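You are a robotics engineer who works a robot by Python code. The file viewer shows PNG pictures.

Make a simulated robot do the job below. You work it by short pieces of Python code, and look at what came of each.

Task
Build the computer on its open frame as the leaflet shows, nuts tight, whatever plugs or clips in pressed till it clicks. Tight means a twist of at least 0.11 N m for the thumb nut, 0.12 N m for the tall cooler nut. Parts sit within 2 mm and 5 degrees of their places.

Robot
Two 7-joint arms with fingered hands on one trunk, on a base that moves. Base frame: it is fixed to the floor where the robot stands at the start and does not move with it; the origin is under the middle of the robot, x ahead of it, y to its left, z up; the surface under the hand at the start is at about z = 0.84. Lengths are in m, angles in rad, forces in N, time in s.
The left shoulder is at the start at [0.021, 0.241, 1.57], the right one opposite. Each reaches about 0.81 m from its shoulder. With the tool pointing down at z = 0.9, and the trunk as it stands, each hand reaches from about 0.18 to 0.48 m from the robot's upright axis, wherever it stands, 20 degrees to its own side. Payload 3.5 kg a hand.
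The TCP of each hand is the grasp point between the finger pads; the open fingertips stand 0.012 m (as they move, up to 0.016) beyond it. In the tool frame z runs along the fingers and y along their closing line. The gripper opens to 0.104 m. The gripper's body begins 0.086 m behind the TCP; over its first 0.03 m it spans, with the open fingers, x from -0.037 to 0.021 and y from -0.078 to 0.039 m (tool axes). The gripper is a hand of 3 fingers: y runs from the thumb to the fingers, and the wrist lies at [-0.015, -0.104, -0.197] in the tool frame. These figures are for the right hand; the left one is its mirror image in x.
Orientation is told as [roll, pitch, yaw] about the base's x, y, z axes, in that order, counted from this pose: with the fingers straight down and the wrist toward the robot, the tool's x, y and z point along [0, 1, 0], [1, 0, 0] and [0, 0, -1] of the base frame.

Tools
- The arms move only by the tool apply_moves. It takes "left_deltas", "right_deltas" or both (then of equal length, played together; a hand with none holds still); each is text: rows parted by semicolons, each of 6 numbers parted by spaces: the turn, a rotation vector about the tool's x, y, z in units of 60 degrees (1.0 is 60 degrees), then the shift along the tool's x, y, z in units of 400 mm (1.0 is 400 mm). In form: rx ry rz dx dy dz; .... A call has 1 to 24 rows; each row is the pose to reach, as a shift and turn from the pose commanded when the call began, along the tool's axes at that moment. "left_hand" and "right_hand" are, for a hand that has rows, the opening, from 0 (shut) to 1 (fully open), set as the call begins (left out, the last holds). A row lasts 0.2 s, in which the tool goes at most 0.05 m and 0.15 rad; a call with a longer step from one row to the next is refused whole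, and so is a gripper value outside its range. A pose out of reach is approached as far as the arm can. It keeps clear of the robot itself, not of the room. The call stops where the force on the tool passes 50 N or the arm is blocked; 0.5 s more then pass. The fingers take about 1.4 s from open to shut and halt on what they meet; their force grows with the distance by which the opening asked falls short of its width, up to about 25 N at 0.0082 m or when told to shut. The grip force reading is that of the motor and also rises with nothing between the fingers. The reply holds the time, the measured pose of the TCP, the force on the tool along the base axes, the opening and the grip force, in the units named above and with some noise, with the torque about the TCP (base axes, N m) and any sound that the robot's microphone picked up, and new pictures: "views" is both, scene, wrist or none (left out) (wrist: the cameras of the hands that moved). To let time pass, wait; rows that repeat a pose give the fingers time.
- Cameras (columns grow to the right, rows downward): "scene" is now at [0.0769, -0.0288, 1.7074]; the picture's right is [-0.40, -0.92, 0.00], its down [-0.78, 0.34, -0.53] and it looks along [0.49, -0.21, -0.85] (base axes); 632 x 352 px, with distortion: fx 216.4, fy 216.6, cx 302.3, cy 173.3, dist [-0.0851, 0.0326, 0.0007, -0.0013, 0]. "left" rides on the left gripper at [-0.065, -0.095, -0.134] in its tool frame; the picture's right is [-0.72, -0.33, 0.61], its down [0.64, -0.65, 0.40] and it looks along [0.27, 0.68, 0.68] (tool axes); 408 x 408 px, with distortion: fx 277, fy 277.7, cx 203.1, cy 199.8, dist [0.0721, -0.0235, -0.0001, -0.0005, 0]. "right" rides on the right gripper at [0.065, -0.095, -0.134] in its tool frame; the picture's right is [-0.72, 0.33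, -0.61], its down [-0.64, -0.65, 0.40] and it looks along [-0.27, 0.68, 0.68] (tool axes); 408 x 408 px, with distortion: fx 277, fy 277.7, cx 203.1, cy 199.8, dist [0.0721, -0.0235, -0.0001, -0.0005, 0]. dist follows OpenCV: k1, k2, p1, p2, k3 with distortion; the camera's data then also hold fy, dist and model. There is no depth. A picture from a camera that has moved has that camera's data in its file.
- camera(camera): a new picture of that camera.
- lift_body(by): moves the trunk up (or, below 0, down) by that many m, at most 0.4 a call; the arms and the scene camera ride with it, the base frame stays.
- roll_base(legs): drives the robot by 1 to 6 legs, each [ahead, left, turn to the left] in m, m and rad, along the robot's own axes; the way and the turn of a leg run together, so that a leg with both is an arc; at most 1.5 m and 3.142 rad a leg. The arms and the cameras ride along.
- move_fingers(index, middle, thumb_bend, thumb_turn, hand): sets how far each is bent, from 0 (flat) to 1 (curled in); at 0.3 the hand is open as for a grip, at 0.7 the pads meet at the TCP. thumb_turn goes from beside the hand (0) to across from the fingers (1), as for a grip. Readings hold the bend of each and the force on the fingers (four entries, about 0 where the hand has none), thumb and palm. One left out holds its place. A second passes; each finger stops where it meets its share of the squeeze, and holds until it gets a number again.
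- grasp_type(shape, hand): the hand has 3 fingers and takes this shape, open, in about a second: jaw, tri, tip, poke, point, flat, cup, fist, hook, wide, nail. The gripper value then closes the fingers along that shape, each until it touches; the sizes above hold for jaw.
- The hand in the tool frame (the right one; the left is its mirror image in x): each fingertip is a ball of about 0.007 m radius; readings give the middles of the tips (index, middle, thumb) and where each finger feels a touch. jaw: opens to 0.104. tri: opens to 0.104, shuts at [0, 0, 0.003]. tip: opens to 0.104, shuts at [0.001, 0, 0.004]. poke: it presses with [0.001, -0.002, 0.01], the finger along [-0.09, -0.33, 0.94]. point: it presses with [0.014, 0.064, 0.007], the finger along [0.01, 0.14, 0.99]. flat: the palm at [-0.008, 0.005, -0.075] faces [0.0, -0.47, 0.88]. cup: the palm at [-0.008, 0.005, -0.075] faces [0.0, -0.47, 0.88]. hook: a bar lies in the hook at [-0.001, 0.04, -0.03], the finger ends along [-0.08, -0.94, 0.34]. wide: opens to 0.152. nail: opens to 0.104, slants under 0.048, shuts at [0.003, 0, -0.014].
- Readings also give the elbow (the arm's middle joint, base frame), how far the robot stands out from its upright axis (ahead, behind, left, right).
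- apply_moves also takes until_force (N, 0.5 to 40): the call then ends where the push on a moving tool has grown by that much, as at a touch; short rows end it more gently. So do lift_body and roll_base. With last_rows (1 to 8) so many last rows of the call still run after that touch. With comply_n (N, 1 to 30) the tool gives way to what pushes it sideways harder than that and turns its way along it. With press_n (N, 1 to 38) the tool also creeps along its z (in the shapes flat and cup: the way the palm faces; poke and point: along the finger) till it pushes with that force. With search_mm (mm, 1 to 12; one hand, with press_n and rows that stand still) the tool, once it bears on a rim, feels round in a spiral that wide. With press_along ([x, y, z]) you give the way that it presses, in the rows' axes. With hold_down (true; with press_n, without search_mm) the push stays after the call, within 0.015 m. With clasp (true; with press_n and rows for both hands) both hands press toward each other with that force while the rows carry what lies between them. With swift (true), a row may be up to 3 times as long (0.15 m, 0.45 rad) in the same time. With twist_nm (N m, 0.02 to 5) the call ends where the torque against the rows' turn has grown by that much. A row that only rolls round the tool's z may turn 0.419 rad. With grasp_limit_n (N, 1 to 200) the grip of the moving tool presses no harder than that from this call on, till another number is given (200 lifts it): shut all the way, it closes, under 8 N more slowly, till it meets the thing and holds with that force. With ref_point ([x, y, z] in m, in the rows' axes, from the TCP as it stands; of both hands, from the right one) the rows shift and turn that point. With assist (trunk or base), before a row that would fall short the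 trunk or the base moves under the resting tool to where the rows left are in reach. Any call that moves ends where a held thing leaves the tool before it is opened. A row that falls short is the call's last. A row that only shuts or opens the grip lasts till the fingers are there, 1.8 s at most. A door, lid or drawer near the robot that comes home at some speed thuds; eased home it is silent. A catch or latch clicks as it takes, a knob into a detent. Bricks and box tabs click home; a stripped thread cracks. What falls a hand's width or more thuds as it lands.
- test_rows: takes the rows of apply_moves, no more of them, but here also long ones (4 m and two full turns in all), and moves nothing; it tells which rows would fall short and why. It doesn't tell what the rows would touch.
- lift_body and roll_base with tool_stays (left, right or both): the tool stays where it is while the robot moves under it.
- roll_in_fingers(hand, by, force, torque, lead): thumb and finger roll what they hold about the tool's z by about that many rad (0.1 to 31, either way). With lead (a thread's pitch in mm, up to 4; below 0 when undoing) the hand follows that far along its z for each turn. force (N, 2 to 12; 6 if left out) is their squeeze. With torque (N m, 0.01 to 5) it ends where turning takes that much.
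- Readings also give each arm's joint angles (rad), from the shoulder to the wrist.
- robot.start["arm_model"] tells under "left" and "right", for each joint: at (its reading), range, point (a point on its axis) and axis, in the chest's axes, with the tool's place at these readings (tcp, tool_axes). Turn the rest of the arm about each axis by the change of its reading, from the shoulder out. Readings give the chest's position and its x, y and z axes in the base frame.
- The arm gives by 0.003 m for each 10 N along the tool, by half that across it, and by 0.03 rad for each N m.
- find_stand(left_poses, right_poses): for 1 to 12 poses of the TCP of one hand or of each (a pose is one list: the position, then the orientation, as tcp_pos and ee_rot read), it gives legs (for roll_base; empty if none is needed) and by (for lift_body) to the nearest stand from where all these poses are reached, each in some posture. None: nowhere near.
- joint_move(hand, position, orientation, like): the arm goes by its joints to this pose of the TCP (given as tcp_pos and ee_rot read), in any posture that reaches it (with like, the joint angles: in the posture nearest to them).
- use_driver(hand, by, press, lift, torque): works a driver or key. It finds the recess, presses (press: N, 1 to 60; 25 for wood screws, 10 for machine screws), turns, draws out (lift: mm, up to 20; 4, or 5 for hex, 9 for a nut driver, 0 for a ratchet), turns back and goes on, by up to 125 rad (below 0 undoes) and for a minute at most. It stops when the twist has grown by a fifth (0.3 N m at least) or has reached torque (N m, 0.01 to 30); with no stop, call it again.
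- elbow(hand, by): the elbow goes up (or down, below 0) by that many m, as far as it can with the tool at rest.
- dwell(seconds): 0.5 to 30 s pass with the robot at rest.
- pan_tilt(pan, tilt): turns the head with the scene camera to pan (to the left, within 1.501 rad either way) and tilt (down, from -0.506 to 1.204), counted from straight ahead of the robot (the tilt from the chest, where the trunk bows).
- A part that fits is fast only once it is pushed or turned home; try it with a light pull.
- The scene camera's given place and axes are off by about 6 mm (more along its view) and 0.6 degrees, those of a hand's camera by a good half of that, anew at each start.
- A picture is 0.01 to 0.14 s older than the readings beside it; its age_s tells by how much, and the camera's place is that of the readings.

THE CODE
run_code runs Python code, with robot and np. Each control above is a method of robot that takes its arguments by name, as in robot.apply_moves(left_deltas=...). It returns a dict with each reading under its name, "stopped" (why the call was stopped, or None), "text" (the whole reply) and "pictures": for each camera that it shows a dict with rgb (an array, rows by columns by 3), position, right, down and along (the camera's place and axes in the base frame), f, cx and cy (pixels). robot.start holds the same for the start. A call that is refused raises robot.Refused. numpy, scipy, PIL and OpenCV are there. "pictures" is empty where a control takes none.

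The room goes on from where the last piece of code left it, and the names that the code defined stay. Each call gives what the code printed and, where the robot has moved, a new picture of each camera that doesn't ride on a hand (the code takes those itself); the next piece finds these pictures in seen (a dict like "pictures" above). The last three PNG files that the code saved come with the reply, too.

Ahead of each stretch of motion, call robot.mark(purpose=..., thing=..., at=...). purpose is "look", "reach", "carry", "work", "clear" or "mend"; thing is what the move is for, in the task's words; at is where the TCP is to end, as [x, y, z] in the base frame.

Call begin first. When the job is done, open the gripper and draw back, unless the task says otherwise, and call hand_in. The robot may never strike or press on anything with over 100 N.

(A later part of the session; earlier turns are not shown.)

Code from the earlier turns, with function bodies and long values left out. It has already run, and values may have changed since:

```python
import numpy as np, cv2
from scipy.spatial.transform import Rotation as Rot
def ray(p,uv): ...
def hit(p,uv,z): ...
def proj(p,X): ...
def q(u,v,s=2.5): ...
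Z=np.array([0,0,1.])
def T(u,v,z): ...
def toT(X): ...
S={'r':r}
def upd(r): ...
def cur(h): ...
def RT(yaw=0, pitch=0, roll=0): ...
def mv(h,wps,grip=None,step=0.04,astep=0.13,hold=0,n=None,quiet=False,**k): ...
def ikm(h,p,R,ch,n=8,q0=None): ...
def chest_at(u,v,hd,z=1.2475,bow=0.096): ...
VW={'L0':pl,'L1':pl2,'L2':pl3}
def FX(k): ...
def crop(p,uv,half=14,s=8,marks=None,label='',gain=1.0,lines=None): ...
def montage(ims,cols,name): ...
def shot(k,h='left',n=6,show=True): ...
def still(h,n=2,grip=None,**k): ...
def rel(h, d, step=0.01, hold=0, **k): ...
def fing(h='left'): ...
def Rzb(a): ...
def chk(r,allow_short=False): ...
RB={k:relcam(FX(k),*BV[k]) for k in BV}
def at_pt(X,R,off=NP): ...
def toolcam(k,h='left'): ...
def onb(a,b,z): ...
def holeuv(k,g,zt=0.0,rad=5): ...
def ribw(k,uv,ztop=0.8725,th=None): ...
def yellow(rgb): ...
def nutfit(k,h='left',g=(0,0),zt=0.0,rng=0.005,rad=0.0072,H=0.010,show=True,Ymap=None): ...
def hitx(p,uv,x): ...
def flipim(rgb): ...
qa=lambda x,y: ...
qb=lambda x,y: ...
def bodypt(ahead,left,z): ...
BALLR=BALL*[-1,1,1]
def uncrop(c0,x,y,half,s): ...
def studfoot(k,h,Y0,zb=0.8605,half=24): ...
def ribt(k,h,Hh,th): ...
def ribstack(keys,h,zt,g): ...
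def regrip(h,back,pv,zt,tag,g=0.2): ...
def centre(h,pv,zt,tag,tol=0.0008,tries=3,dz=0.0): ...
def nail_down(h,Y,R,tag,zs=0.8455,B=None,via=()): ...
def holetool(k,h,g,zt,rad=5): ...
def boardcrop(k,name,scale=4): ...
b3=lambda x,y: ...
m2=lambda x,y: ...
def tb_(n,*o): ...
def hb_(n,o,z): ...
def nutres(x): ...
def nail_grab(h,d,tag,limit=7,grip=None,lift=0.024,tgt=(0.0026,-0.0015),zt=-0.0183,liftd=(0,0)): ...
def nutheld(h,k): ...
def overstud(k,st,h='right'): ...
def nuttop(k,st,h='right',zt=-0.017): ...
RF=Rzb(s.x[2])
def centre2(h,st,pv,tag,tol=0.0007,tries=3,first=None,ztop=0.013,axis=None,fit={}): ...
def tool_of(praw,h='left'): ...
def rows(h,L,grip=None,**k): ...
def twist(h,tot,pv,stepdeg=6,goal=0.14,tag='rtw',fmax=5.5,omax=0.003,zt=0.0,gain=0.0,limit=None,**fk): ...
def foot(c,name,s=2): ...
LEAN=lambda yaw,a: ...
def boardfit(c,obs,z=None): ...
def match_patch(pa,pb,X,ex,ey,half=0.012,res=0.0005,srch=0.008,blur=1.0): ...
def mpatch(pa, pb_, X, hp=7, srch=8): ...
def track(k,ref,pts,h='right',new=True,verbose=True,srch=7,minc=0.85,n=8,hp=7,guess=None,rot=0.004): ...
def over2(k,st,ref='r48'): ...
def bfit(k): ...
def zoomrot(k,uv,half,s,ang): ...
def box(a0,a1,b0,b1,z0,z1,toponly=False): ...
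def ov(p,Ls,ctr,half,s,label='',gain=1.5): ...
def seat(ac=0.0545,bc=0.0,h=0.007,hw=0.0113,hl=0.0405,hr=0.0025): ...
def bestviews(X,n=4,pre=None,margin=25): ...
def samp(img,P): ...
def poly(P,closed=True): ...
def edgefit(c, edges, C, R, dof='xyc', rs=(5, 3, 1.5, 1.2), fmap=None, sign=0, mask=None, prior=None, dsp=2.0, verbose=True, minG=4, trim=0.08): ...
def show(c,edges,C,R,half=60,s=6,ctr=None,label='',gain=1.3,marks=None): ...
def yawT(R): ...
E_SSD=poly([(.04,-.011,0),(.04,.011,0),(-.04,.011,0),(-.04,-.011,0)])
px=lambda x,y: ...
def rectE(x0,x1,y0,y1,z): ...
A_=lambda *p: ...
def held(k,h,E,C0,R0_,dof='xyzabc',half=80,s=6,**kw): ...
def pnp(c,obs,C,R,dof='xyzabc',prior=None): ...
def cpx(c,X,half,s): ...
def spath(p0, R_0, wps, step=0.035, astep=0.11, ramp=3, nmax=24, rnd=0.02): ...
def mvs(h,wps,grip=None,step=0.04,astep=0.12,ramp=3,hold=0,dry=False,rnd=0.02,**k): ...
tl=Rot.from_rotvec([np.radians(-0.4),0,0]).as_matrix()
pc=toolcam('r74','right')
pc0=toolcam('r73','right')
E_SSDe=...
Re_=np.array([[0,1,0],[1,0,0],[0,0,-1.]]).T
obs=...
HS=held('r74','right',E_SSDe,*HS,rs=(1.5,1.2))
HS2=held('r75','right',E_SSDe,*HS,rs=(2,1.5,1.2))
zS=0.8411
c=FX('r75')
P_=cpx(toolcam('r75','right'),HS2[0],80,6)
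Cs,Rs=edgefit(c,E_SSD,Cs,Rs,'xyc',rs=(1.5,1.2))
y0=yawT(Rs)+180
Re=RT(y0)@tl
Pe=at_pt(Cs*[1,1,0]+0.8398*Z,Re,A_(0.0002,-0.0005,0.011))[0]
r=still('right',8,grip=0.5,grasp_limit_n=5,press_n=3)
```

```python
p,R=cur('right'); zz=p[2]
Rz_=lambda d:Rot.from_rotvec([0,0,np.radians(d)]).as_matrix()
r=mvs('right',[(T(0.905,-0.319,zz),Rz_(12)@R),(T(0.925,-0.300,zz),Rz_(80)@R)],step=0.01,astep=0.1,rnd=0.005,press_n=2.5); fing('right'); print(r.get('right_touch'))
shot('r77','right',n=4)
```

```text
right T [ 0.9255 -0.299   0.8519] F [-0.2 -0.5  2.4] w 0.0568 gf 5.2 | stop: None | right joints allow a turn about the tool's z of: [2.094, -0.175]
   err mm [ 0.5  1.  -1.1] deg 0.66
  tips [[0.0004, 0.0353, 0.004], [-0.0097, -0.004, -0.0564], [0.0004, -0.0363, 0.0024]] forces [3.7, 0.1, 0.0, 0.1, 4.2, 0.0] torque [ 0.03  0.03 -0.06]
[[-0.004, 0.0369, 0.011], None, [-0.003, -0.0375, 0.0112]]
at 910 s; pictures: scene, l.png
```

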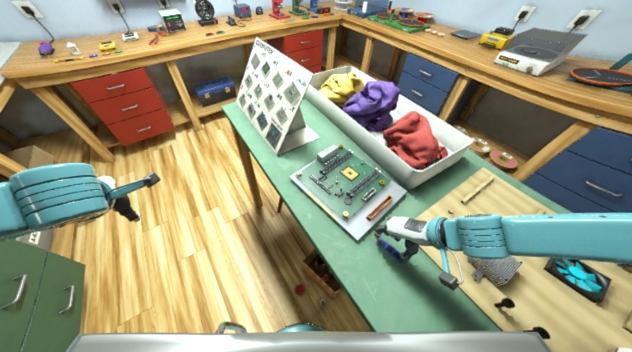

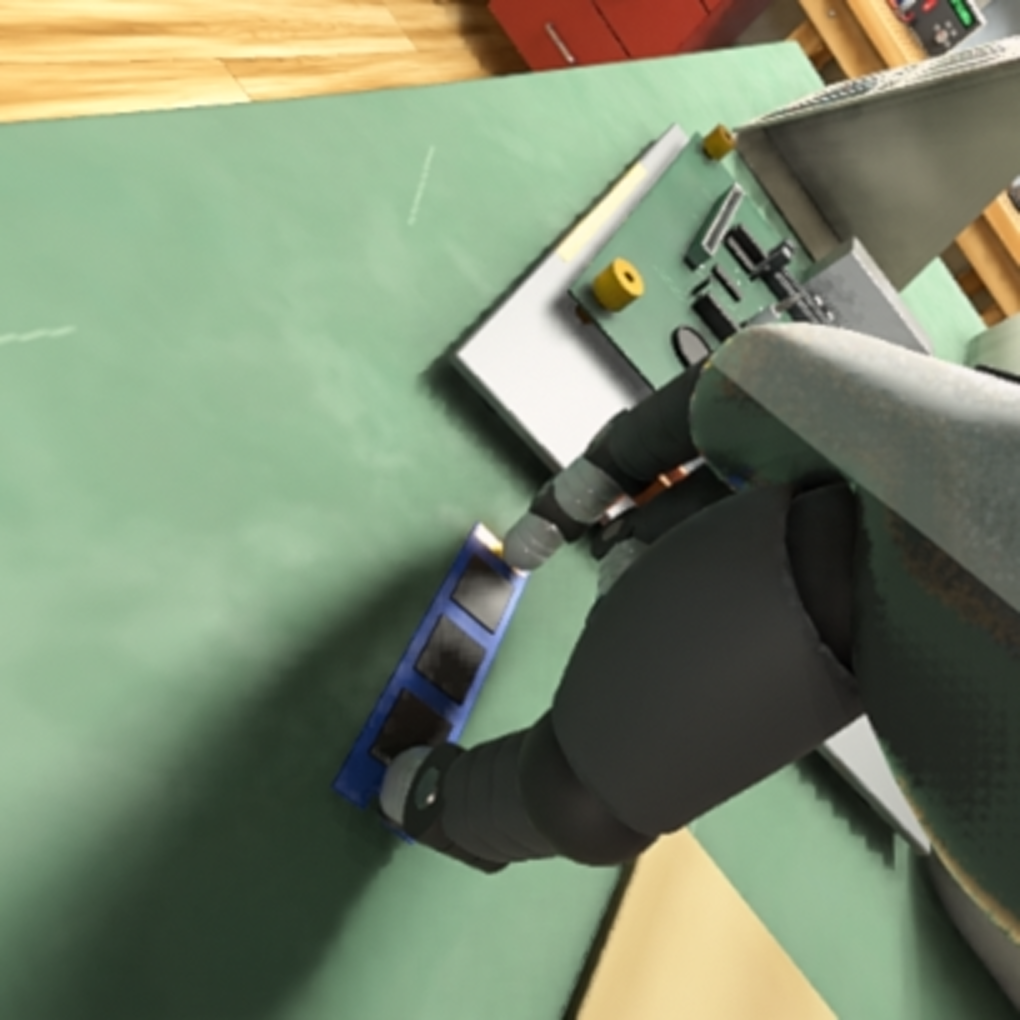

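```python
pt,Rt=tool_of(VW['r77'],'right'); c=FX('r77')
Cs,Rs=edgefit(c,E_SSD,(pt+Rt@A_(0.001,-0.0005,0.0105))*[1,1,0]+zS*Z,Rzb(np.arctan2(*toT(Rt[:,1])[[1,0]])),'xyc',rs=(3,2,1.5)); print(toT(Cs),yawT(Rs))
GO=0.0075
Rg=RT(90+yawT(Rs)); Pg=at_pt((Cs+GO*Rs[:,0])*[1,1,0]+(0.8398+0.0077)*Z,Rg,BALLR)[0]
robot.mark(purpose='reach',thing='SSD',at=list(Pg))
r=chk(still('right',2,grip=0.66))
p,R=cur('right')
r=chk(mvs('right',[(p+0.015*Z,R),(Pg+0.04*Z,Rg)],step=0.015,astep=0.14,rnd=0.005,ramp=2))
r=upd(robot.grasp_type(shape='nail',hand='right'))
r=chk(still('right',3,grip=0.31)); fing('right')
shot('r78','right',n=6); c=FX('r78'); Cs,Rs=edgefit(c,E_SSD,Cs,Rs,'xyc',rs=(5,3,2,1.5)); print(toT(Cs),yawT(Rs)); show(c,E_SSD,Cs,Rs,80,5).save('m.png')
```

```text
edgefit n 143/148 med 0.27 px; shift [-1.2  1.6  0. ] turn [ 0.    0.   -0.36] per edge [-0.5, -0.1, -0.1, -0.2]
[ 0.9272 -0.2979  0.8411] -76.85401704467276
right T [ 0.9256 -0.2988  0.8515] F [-0.  -0.2  0. ] w 0.0686 gf 0.1 | stop: None | right joints allow a turn about the tool's z of: [2.094, -0.175]
right T [ 0.9284 -0.3036  0.8738] F [-0.5 -0.3 -0.8] w 0.0691 gf 0.0 | stop: None | right joints allow a turn about the tool's z of: [0.524, -1.745]
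   err mm [ 0.9 -1.1  0.8] deg 0.35
right T [ 0.9283 -0.3036  0.8736] F [ 0.6 -0.3  0.2] w 0.0326 gf 0.1 | stop: None | right joints allow a turn about the tool's z of: [0.524, -1.745]
  tips [[0.0017, 0.0232, -0.0145], [-0.0093, -0.0036, -0.0468], [0.0009, -0.0236, -0.0146]] forces [0.0, 0.1, 0.0, 0.0, 0.0, 0.1] torque [ 0.03 -0.01 -0.03]
edgefit n 93/139 med 0.36 px; shift [-4.   1.5  0. ] turn [0.   0.   1.57] per edge [None, -0.0, 0.1, 0.0]
[ 0.9277 -0.2937  0.8411] -75.28849865193625
at 918 s; pictures: scene, l.png, m.png
```

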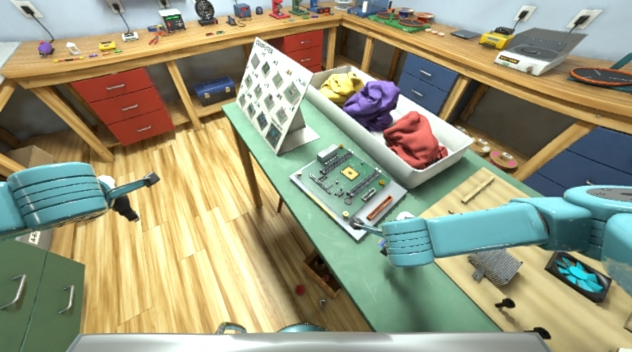

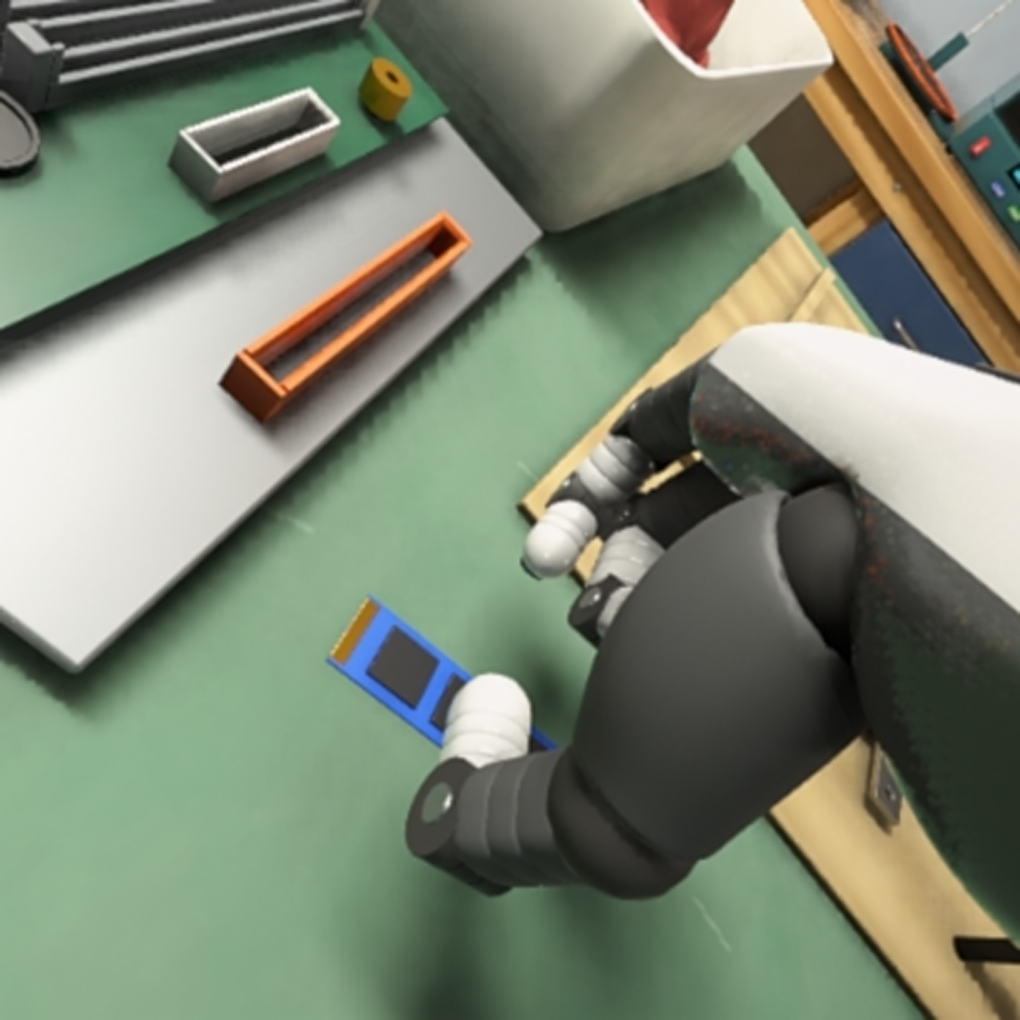

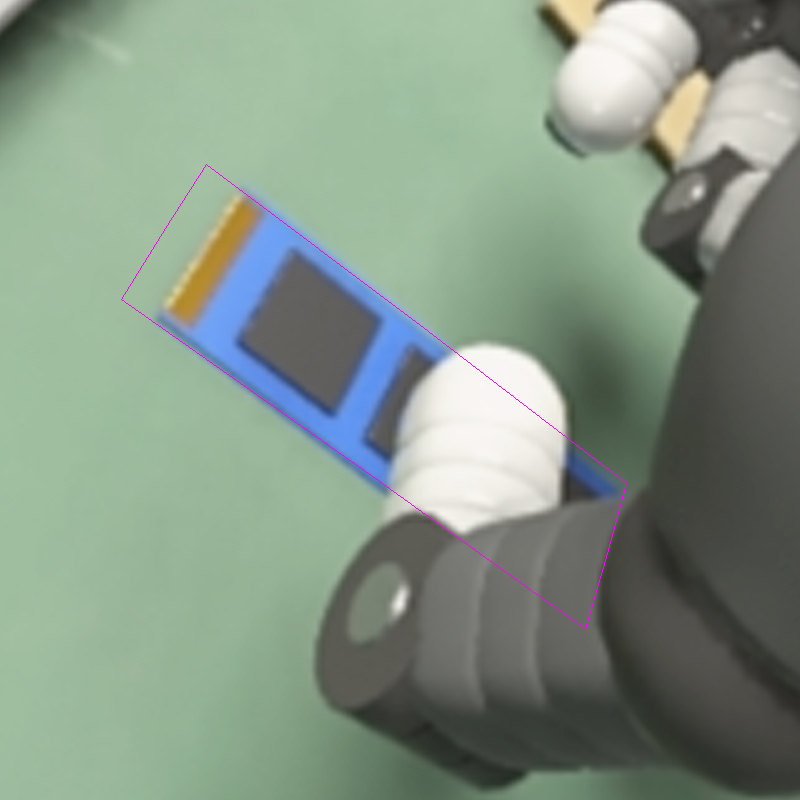

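```python
P_=cpx(c,Cs,80,5)
Cs,Rs=pnp(c,[((.04,-.011,0),P_(247,187)),((.04,.011,0),P_(160,315)),((.0139,.0075,.001),P_(334,412))],Cs,Rs,'xyc')
E_SSDm=[(A_(.04,-.011,0),A_(.04,.011,0)),(A_(.04,.011,-.0012),A_(.008,.011,-.0012)),(A_(.010,-.011,0),A_(.04,-.011,0))]+rectE(.0139,.0300,-.0075,.0075,.001)
Cs,Rs=edgefit(c,E_SSDm,Cs,Rs,'xyc',rs=(1.5,1.2)); print(toT(Cs),yawT(Rs))
Rg=RT(90+yawT(Rs)); Pg=at_pt((Cs+GO*Rs[:,0])*[1,1,0]+(0.8398+0.0077)*Z,Rg,BALLR)[0]
YB=yawT(RF); Rp=RT(YB,-13); SP=A_(0.003-GO,-0.0008,-0.007)   # SSD bottom centre in the tool
Pp=at_pt(onb(0.0545,0,0.0065),Rp,SP)[0]; print(toT(Pp),toT(Rp[:,1]))
mvs('right',[(Pg,Rg),(Pg+0.05*Z,Rg),(Pp+0.03*Z,Rp),(Pp-0.003*Z,Rp)],dry=True)
print(ikm('right',Pp,Rp,chest_at(1.299,-0.1287,58),q0=S['r']['right_joint angles'])[:3])
# clearance model from r67 / r62: cooler stud, PCIe
for k in ('r67','r62'):
    p=RB[k]
ims=[ov(RB[k],seat(h=0.008,hw=0.012,hl=0.0412)+box(.0727,.0793,-.0685,.020,0,.0105,True)+[np.array([[.0315,.0045,0],[.0315,.0045,.022]])],[0.0545,b,0.004],45,7,k) for k,b in (('r67',0.025),('r62',-0.02))]
montage(ims,2,'a.png')
```

```text
pnp res [-0.  -0.3  0.1  0.1 -0.1  0.1]
edgefit n 100/101 med 0.06 px; shift [-0.3 -0.1  0. ] turn [0.   0.   0.68] per edge [-0.0, 0.0, 0.0, 0.4, 1.0, 1.0, 0.0]
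[ 0.9267 -0.2877  0.8411] -77.26394513976994
[ 0.9487 -0.5365  0.8609] [-0.9631 -0.1481 -0.225 ]
rows 12 max step 0.038 0.037 every row is in reach
(array([ 1.1775,  0.2091, -1.3914,  1.291 ,  0.6987, -1.6455,  1.9132]), np.float64(4.113293362938621e-16), array([1.7896, 0.6105, 1.1742, 1.2223, 2.1636, 0.3616, 1.0888]))
at 918 s; pictures: scene, a.png
```

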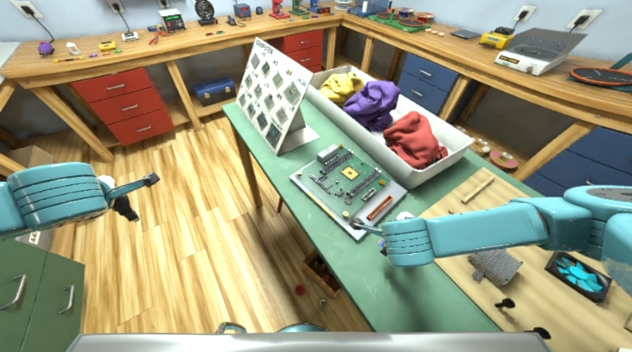

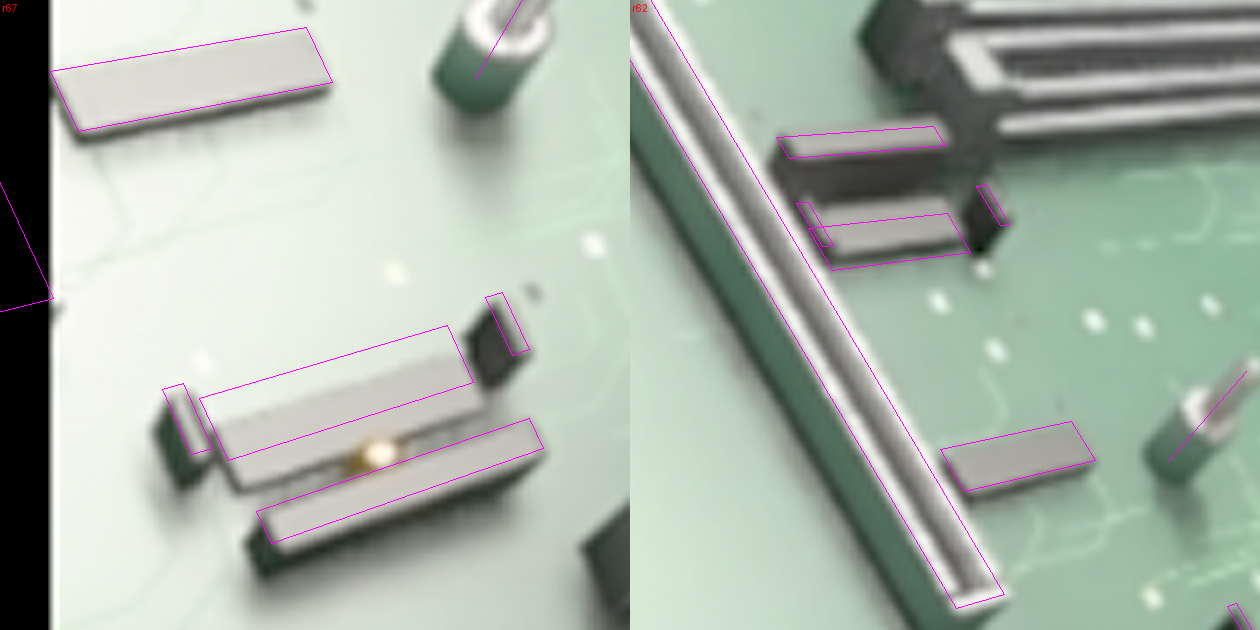

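```python
for k,uv in (('r78',(592,598)),('r66',(612,602)),('r60',(611,601))):
    pc=toolcam(k,'right'); print(k,[(hit(pc,np.array([q(*uv)]),z)*1e3).round(1).tolist() for z in (-0.028,-0.033,-0.038)])
montage([crop(toolcam(k,'right'),q(580,570),50,8,gain=1.8,label=k) for k in ('r78','r66')],2,'a.png')
```

```text
r78 [[-4.1, 5.4, -28.0], [-0.7, 0.6, -33.0], [2.7, -4.2, -38.0]]
r66 [[-9.6, 8.6, -28.0], [-5.9, 3.6, -33.0], [-2.2, -1.3, -38.0]]
r60 [[-9.3, 8.6, -28.0], [-5.6, 3.7, -33.0], [-1.9, -1.3, -38.0]]
at 918 s; pictures: a.png
```

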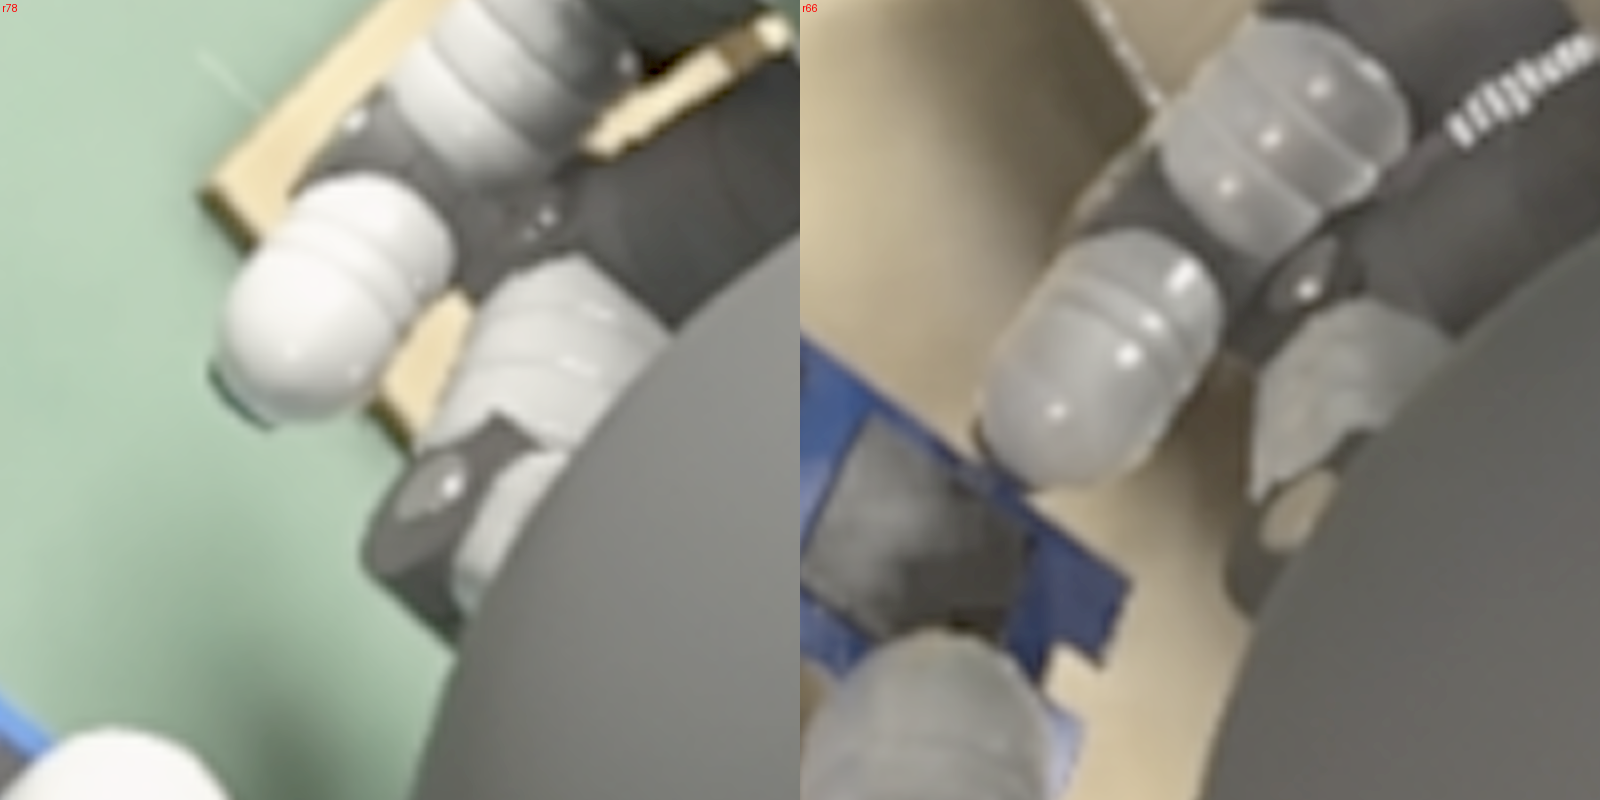

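```python
for k,uv in (('r78',(250.1,204.9)),('r66',(245.1,213.6))):
    pc=toolcam(k,'right'); d=ray(pc,np.array([uv]))[0]
    print(k,[((pc['position']+d*(x-pc['position'][0])/d[0])*1e3).round(1).tolist() for x in (-0.002,-0.004,-0.006,-0.008)])
GO=0.009
for pitch in (0,-8,-13):
    Rp=RT(YB,pitch); SP=A_(0.003-GO,-0.0008,-0.007); Pp=at_pt(onb(0.0545,0,0.0105-0.018*np.sin(np.radians(-pitch))),Rp,SP)[0]
    print(pitch,'stud tip in tool',(Rp.T@(onb(.0315,.0045,.022)-Pp)*1e3).round(1))
```

```text
r78 [[-2.0, 28.1, -33.8], [-4.0, 31.7, -30.9], [-6.0, 35.3, -28.1], [-8.0, 38.8, -25.2]]
r66 [[-2.0, 21.8, -31.6], [-4.0, 25.2, -28.7], [-6.0, 28.6, -25.8], [-8.0, 32.0, -22.9]]
0 stud tip in tool [-10.5  22.2 -18.5]
-8 stud tip in tool [-10.5  20.  -24.1]
-13 stud tip in tool [-10.5  18.1 -27.3]
at 918 s; pictures: none, as the robot has not moved
```

```python
Rg=RT(90+yawT(Rs)); Pg=at_pt((Cs+GO*Rs[:,0])*[1,1,0]+(0.8398+0.0077)*Z,Rg,BALLR)[0]
r=chk(mv('right',[(Pg+0.02*Z,Rg),(Pg+0.005*Z,Rg)],step=0.008,hold=1,until_force=3)); fing('right')
shot('r79','right',n=6,show=False); pc=toolcam('r79','right'); pt,Rt=tool_of(VW['r79'],'right')
HS=held('r79','right',E_SSDm,Rt.T@(Cs-pt),Rt.T@Rs,dof='xyc',rs=(6,3,1.5,1.2)); print('want x %.1f y -0.8'%((0.003-GO)*1e3))
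```

```text
right T [ 0.9273 -0.2952  0.8387] F [ 0.2  1.1 -0.1] w 0.0322 gf 0.0 | stop: None | right joints allow a turn about the tool's z of: [0.698, -1.745]
   err mm [ 0.1 -1.6  0.7] deg 0.31
  tips [[0.0017, 0.0232, -0.0145], [-0.0093, -0.0036, -0.0468], [0.0009, -0.0236, -0.0146]] forces [0.1, 0.1, 0.1, 0.0, 0.0, 0.0] torque [-0.01 -0.01 -0.02]
edgefit n 97/114 med 0.10 px; shift [0.3 0.1 0. ] turn [0.  0.  0.1] per edge [-0.0, -0.0, -0.1, 0.3, 1.1, 1.2, -0.0]
  in tool [-6.4 -1.2 -3.8] axes [[1.0, -0.003, 0.0], [-0.003, -1.0, 0.003], [0.0, -0.003, -1.0]]
want x -6.0 y -0.8
at 920 s; pictures: scene, m.png
```

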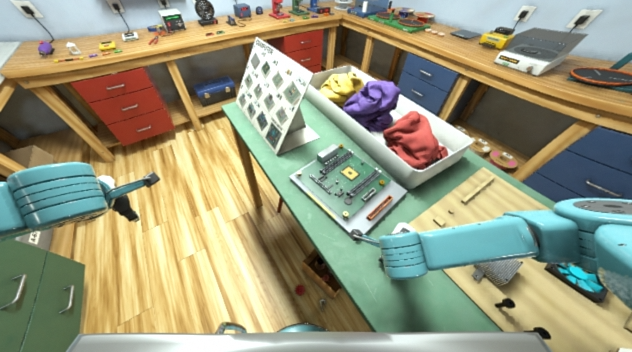

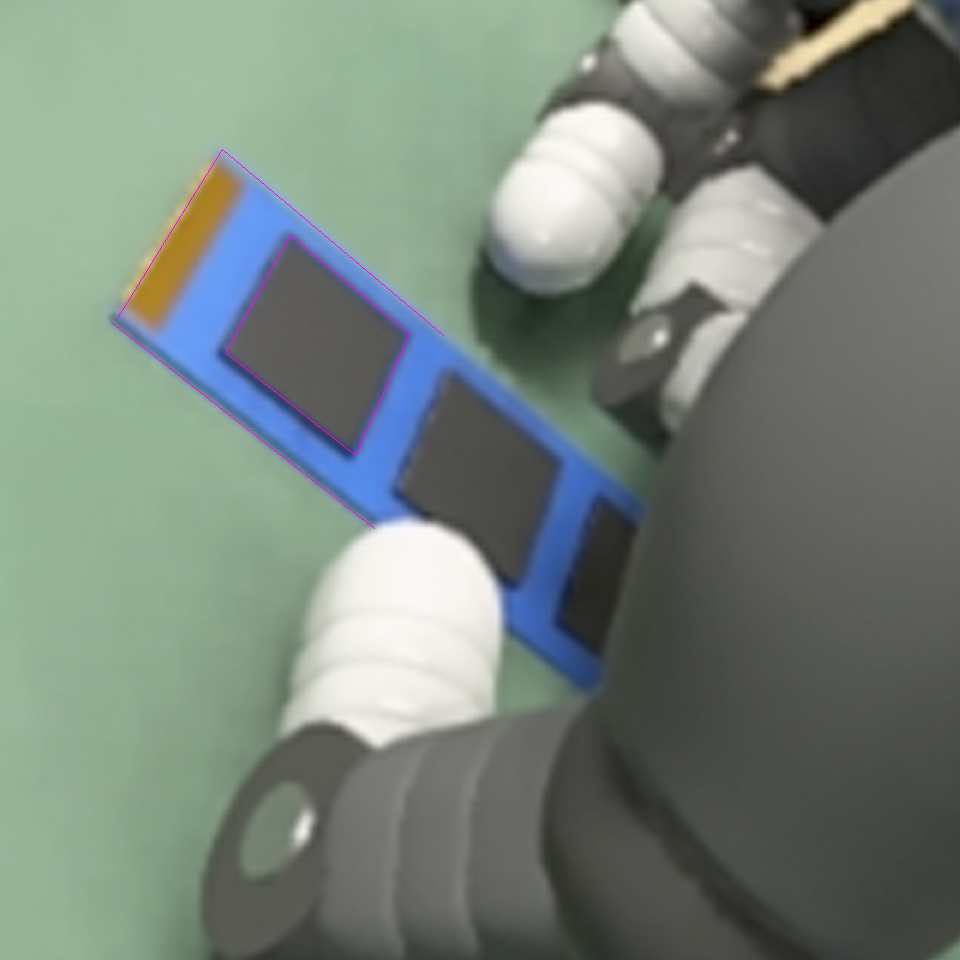

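```python
r=rows('right',[(0,0,0,0,0,0.0015),(0,0,0,0,0,0.003)]+[(0,0,0,0,0,0.003)]*3,press_n=4); fing('right'); print(r.get('right_touch'))
r=still('right',7,grip=0.0,grasp_limit_n=5,press_n=5); fing('right'); print(r.get('right_touch'))
shot('r80','right',n=6,show=False); HS=held('r80','right',E_SSDm,HS[0]+A_(0,0,-0.004),HS[1],dof='xyc',rs=(4,2,1.5,1.2))
```

```text
right T [ 0.9284 -0.2942  0.8337] F [-0.1  0.7  5. ] w 0.0323 gf 0.1 | stop: None | right joints allow a turn about the tool's z of: [0.698, -1.745]
  tips [[0.0017, 0.0232, -0.0145], [-0.0093, -0.0036, -0.0468], [0.0024, -0.0237, -0.0156]] forces [4.9, 0.0, 0.0, 0.0, 0.0, 0.1] torque [-0.05  0.1   0.02]
[[0.0061, 0.0195, -0.0071], None, None]
right T [ 0.9288 -0.2944  0.8339] F [-0.8  0.7  5.5] w 0.0171 gf 5.0 | stop: None | right joints allow a turn about the tool's z of: [0.698, -1.745]
  tips [[0.0027, 0.0153, -0.0146], [-0.0089, -0.003, -0.054], [0.0021, -0.0182, -0.0155]] forces [10.0, 0.0, 0.1, 0.0, 8.0, 0.0] torque [-0.03  0.02 -0.01]
[[0.0014, 0.0112, -0.0088], None, [-0.0011, -0.0115, -0.0078]]
edgefit n 94/117 med 0.10 px; shift [0.  1.2 0. ] turn [0.   0.   0.06] per edge [0.1, 0.0, -0.1, 0.3, 1.0, None, 0.2]
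  in tool [-6.4 -2.4 -7.8] axes [[1.0, -0.004, 0.0], [-0.004, -1.0, 0.003], [0.0, -0.003, -1.0]]
at 923 s; pictures: scene, m.png
```

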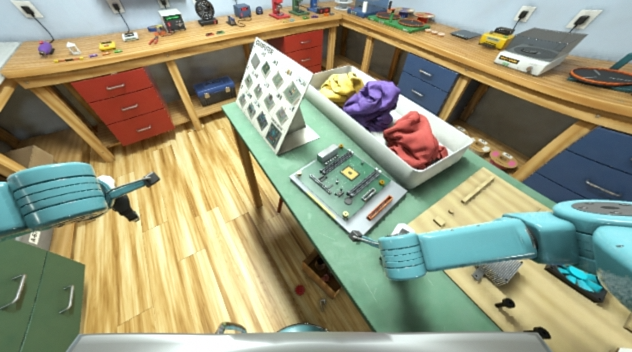

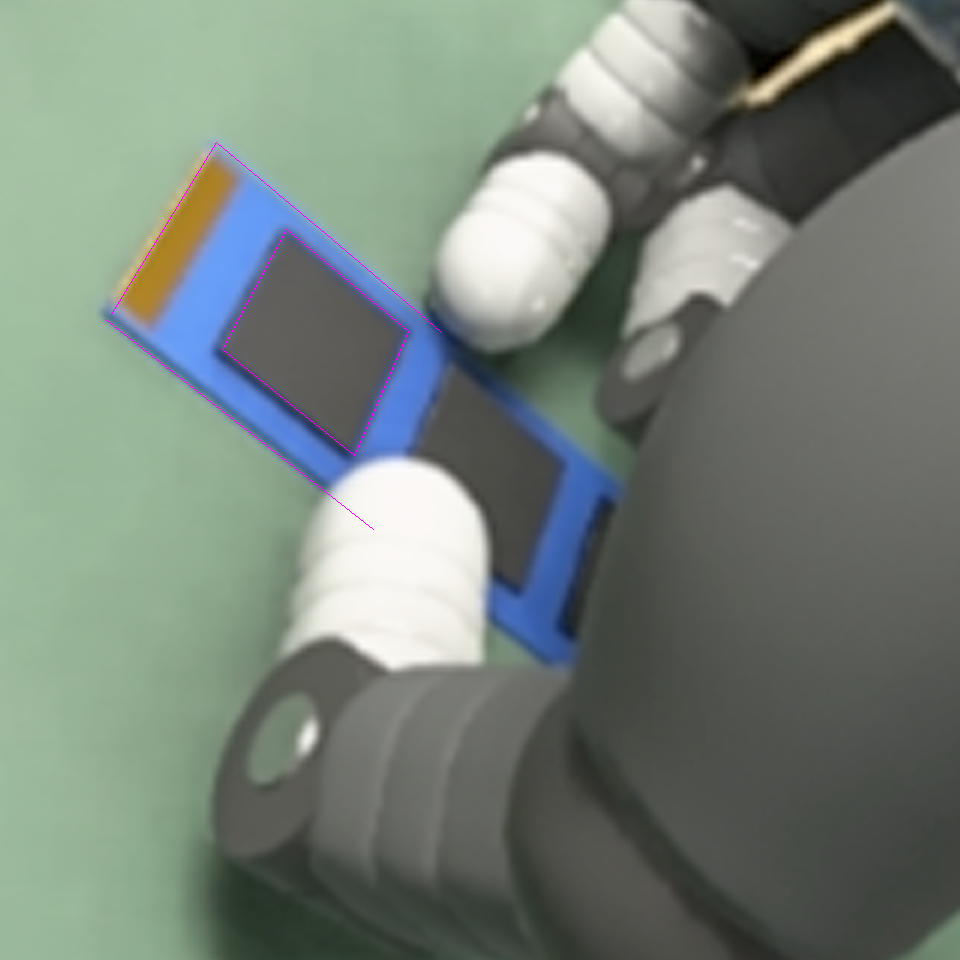

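```python
r=still('right',3,grip=0.0,grasp_limit_n=9,press_n=5); fing('right'); print(r.get('right_touch'))
shot('r81','right',n=6,show=False); HS1=held('r81','right',E_SSDm,*HS,dof='xyc',rs=(3,1.5,1.2))
r=rel('right',(0,0,0.008),step=0.008,hold=1); fing('right'); print(r.get('right_touch'))
shot('r82','right',n=6,show=False); HS2=held('r82','right',E_SSDm,*HS1,dof='xyc',rs=(3,1.5,1.2)); print(r['time'])
montage([crop(toolcam(k,'right'),proj(toolcam(k,'right'),A_(0.005,0,-0.008)),60,8,gain=1.3,label=k,lines=[proj(toolcam(k,'right'),HS1[0]+np.array(e)@HS1[1].T) for e in E_SSDm]) for k in ('r81','r82')],2,'m.png')
```

```text
right T [ 0.9288 -0.2944  0.8339] F [-1.1 -0.1  2.6] w 0.0171 gf 9.4 | stop: None | right joints allow a turn about the tool's z of: [0.698, -1.745]
  tips [[0.0027, 0.0153, -0.0146], [-0.0092, -0.0023, -0.058], [0.0021, -0.0182, -0.0155]] forces [10.8, 0.0, 0.1, 0.0, 9.6, 0.1] torque [-0.02  0.    0.02]
[[-0.0003, 0.0106, -0.0078], None, [-0.0013, -0.0122, -0.007]]
edgefit n 97/117 med 0.12 px; shift [0. 0. 0.] turn [ 0.    0.   -0.24] per edge [0.1, 0.1, -0.1, 0.3, 1.1, None, 0.2]
  in tool [-6.4 -2.4 -7.8] axes [[1.0, -0.0, 0.0], [-0.0, -1.0, 0.003], [0.0, -0.003, -1.0]]
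right T [ 0.9275 -0.2953  0.8398] F [-0.2  0.3 -0.1] w 0.0163 gf 8.9 | stop: None | right joints allow a turn about the tool's z of: [0.524, -1.745]
  tips [[0.0026, 0.0158, -0.0129], [-0.0092, -0.0023, -0.058], [0.0021, -0.0174, -0.0137]] forces [7.9, 0.0, 0.0, 0.0, 7.8, 0.0] torque [-0.03  0.01 -0.01]
[[-0.0018, 0.0109, -0.0087], None, [-0.0016, -0.0126, -0.0073]]
edgefit n 72/117 med 0.13 px; shift [-1.7  0.4  0. ] turn [0.   0.   1.78] per edge [-0.0, 0.1, -0.1, 0.6, 0.7, -0.6, 0.3]
  in tool [-8.1 -2.8 -7.8] axes [[1.0, -0.031, 0.0], [-0.031, -1.0, 0.003], [0.0, -0.003, -1.0]]
924.6
at 925 s; pictures: scene, m.png
```

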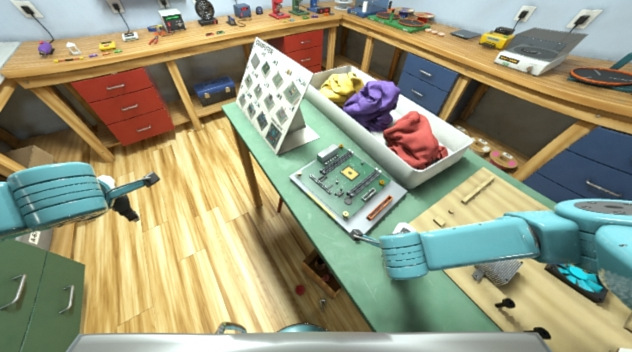

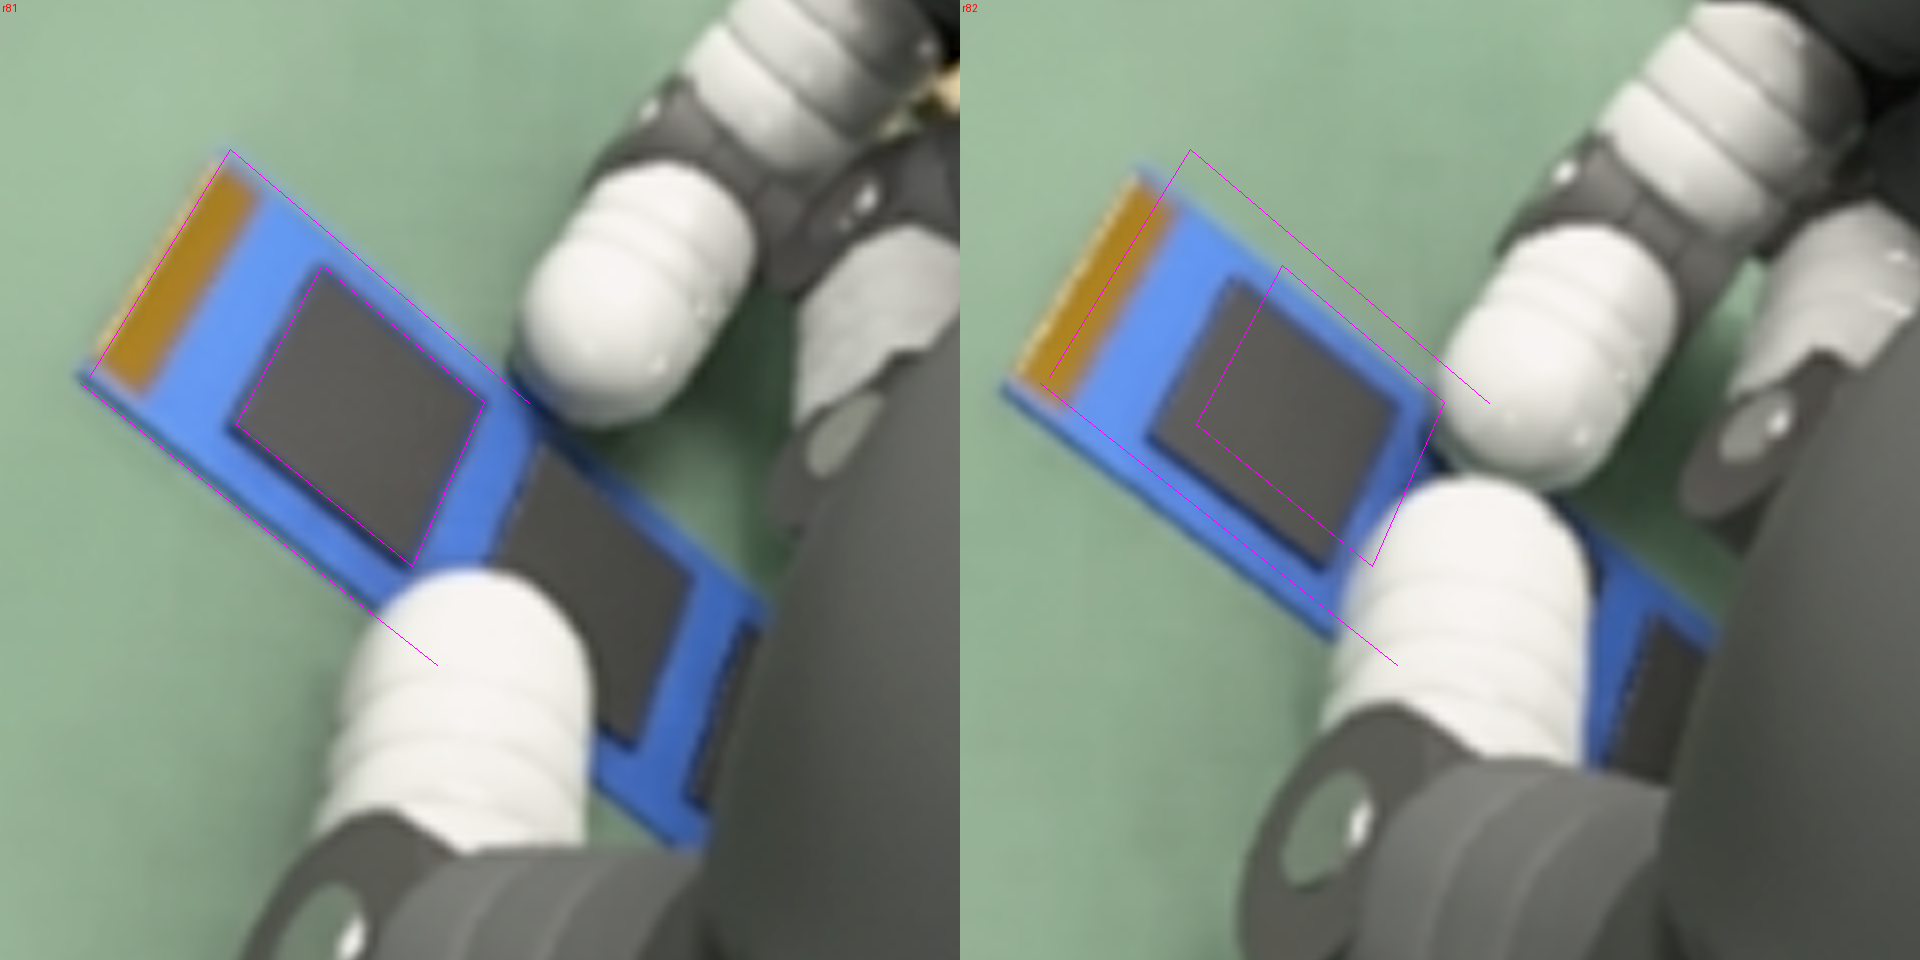

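```python
c=FX('r82'); P_=cpx(toolcam('r82','right'),A_(0.005,0,-0.008),60,8)
Cs,Rs=pnp(c,[((.04,-.011,0),P_(1140-960,163)),((.04,.011,0),P_(1005-960,385)),((.0139,.0075,.001),P_(1322-960,566))],Cs,Rs,'xyc')
Cs,Rs=edgefit(c,E_SSDm[:3],Cs,Rs,'xyc',rs=(1.5,1.2)); print(toT(Cs),yawT(Rs))
NT=A_(0.0022,-0.0008,-0.0068)  # middle between the nail edges
Rg=LEAN(90+yawT(Rs),6)@Rot.from_rotvec([np.radians(-0.5),0,0]).as_matrix(); Pg=at_pt((Cs+0.0085*Rs[:,0])*[1,1,0]+0.8398*Z,Rg,NT)[0]
robot.mark(purpose='mend',thing='SSD',at=list(Pg))
r=chk(mv('right',[(Pg+0.006*Z,Rg)],grip=0.31,astep=0.035,hold=2)); fing('right')
shot('r83','right',n=6,show=False); c=FX('r83'); Cs,Rs=edgefit(c,E_SSDm,Cs,Rs,'xyc',rs=(5,3,1.5,1.2)); pt,Rt=tool_of(VW['r83'],'right'); print('nail mid in SSD frame',(Rs.T@(pt+Rt@NT-Cs)*1e3).round(1),(Rs.T@Rt[:,1]).round(3)); show(c,E_SSDm,Cs,Rs,70,6).save('m.png')
```

```text
pnp res [ 0.2 -0.1 -0.   0.3 -0.2 -0.2]
edgefit n 65/66 med 0.04 px; shift [-0.5 -0.2  0. ] turn [0.   0.   0.44] per edge [-0.0, 0.0, 0.0]
[ 0.926  -0.2882  0.8411] -76.02046898394651
right T [ 0.9263 -0.2925  0.8398] F [-0.   0.1 -0.3] w 0.0322 gf 0.0 | stop: None | right joints allow a turn about the tool's z of: [0.698, -1.745]
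   err mm [-0.6  2.7  1. ] deg 0.32
  tips [[0.0022, 0.0236, -0.014], [-0.0092, -0.0047, -0.0476], [0.0015, -0.0239, -0.0148]] forces [0.0, 0.0, 0.0, 0.0, 0.0, 0.1] torque [-0.03 -0.01  0.01]
edgefit n 112/112 med 0.30 px; shift [-1.1  1.   0. ] turn [ 0.    0.   -0.79] per edge [0.0, -0.8, -0.1, 0.3, 0.9, 0.3, 0.5]
nail mid in SSD frame [7.2 0.8 5.8] [ 0.013 -1.     0.019]
at 927 s; pictures: scene, m.png
```

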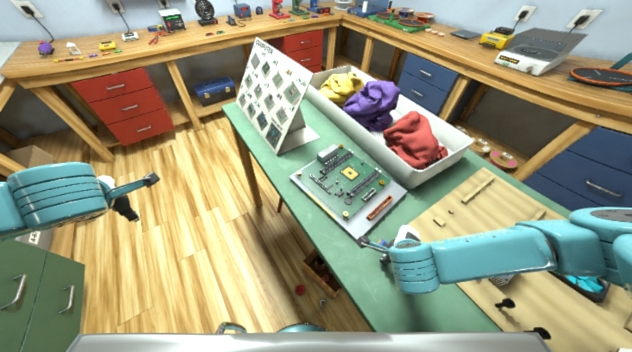

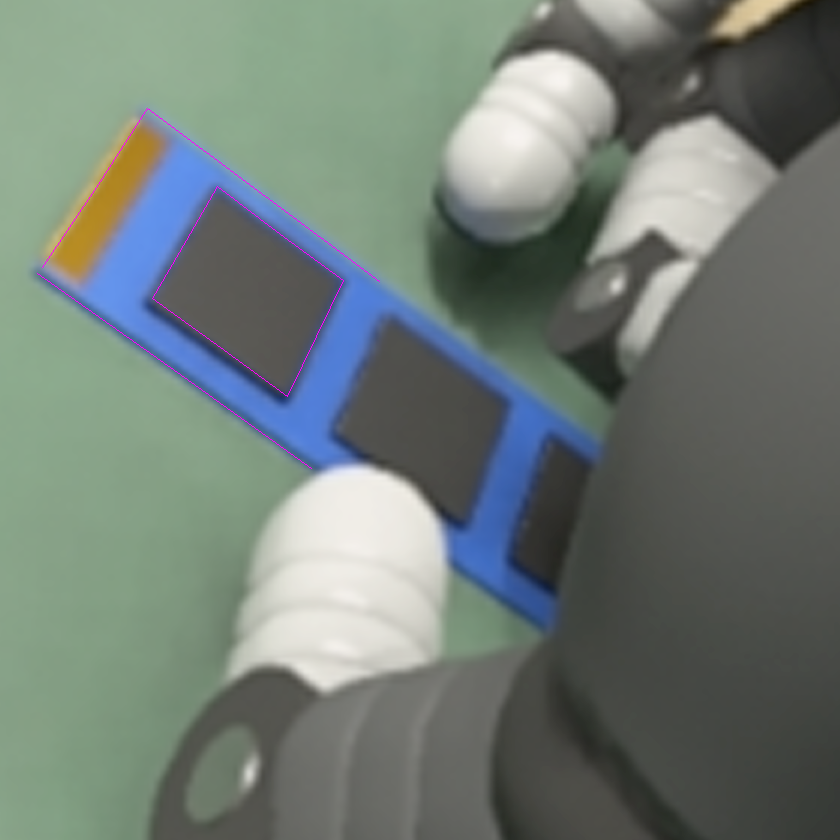

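```python
def dn(h): return list(cur(h)[1].T@A_(0,0,-1))
D=cur('right')[1].T@(0.001*Rs[:,0]-0.0045*Z)
r=rows('right',[(0,0,0,*(D/2)),(0,0,0,*D)]+[(0,0,0,*D)]*3,press_n=3,press_along=dn('right')); fing('right'); print(r.get('right_touch'))
r=still('right',8,grip=0.1,grasp_limit_n=4,press_n=3,press_along=dn('right')); fing('right'); print(r.get('right_touch'))
shot('r84','right',n=6,show=False); pt,Rt=tool_of(VW['r84'],'right'); HS1=held('r84','right',E_SSDm,Rt.T@(Cs-pt),Rt.T@Rs,dof='xyc',rs=(4,2,1.5,1.2))
```

```text
right T [ 0.9285 -0.2937  0.8329] F [0.7 1.5 4.1] w 0.0324 gf 0.1 | stop: None | right joints allow a turn about the tool's z of: [0.698, -1.92]
  tips [[0.0022, 0.0236, -0.014], [-0.0092, -0.0047, -0.0476], [0.0015, -0.0239, -0.0148]] forces [0.2, 0.1, 0.1, 0.1, 4.1, 0.1] torque [ 0.05 -0.08 -0.03]
[None, None, [-0.0024, -0.0259, -0.0083]]
right T [ 0.9286 -0.2943  0.8337] F [0.2 1.3 3. ] w 0.018 gf 4.0 | stop: None | right joints allow a turn about the tool's z of: [0.698, -1.92]
  tips [[0.0027, 0.0156, -0.0137], [-0.0078, -0.005, -0.0545], [0.0013, -0.017, -0.0154]] forces [4.7, 0.0, 0.1, 0.1, 5.3, 0.0] torque [-0.01 -0.04  0.03]
[[-0.0007, 0.012, -0.008], None, [-0.0002, -0.0131, -0.0081]]
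edgefit n 100/115 med 0.15 px; shift [0.6 0.4 0. ] turn [ 0.    0.   -0.12] per edge [0.0, 0.1, -0.1, 0.3, 1.0, None, 0.2]
  in tool [-5.  -1.2 -8.8] axes [[0.995, 0.017, 0.102], [0.018, -1.0, -0.015], [0.102, 0.017, -0.995]]
at 931 s; pictures: scene, m.png
```

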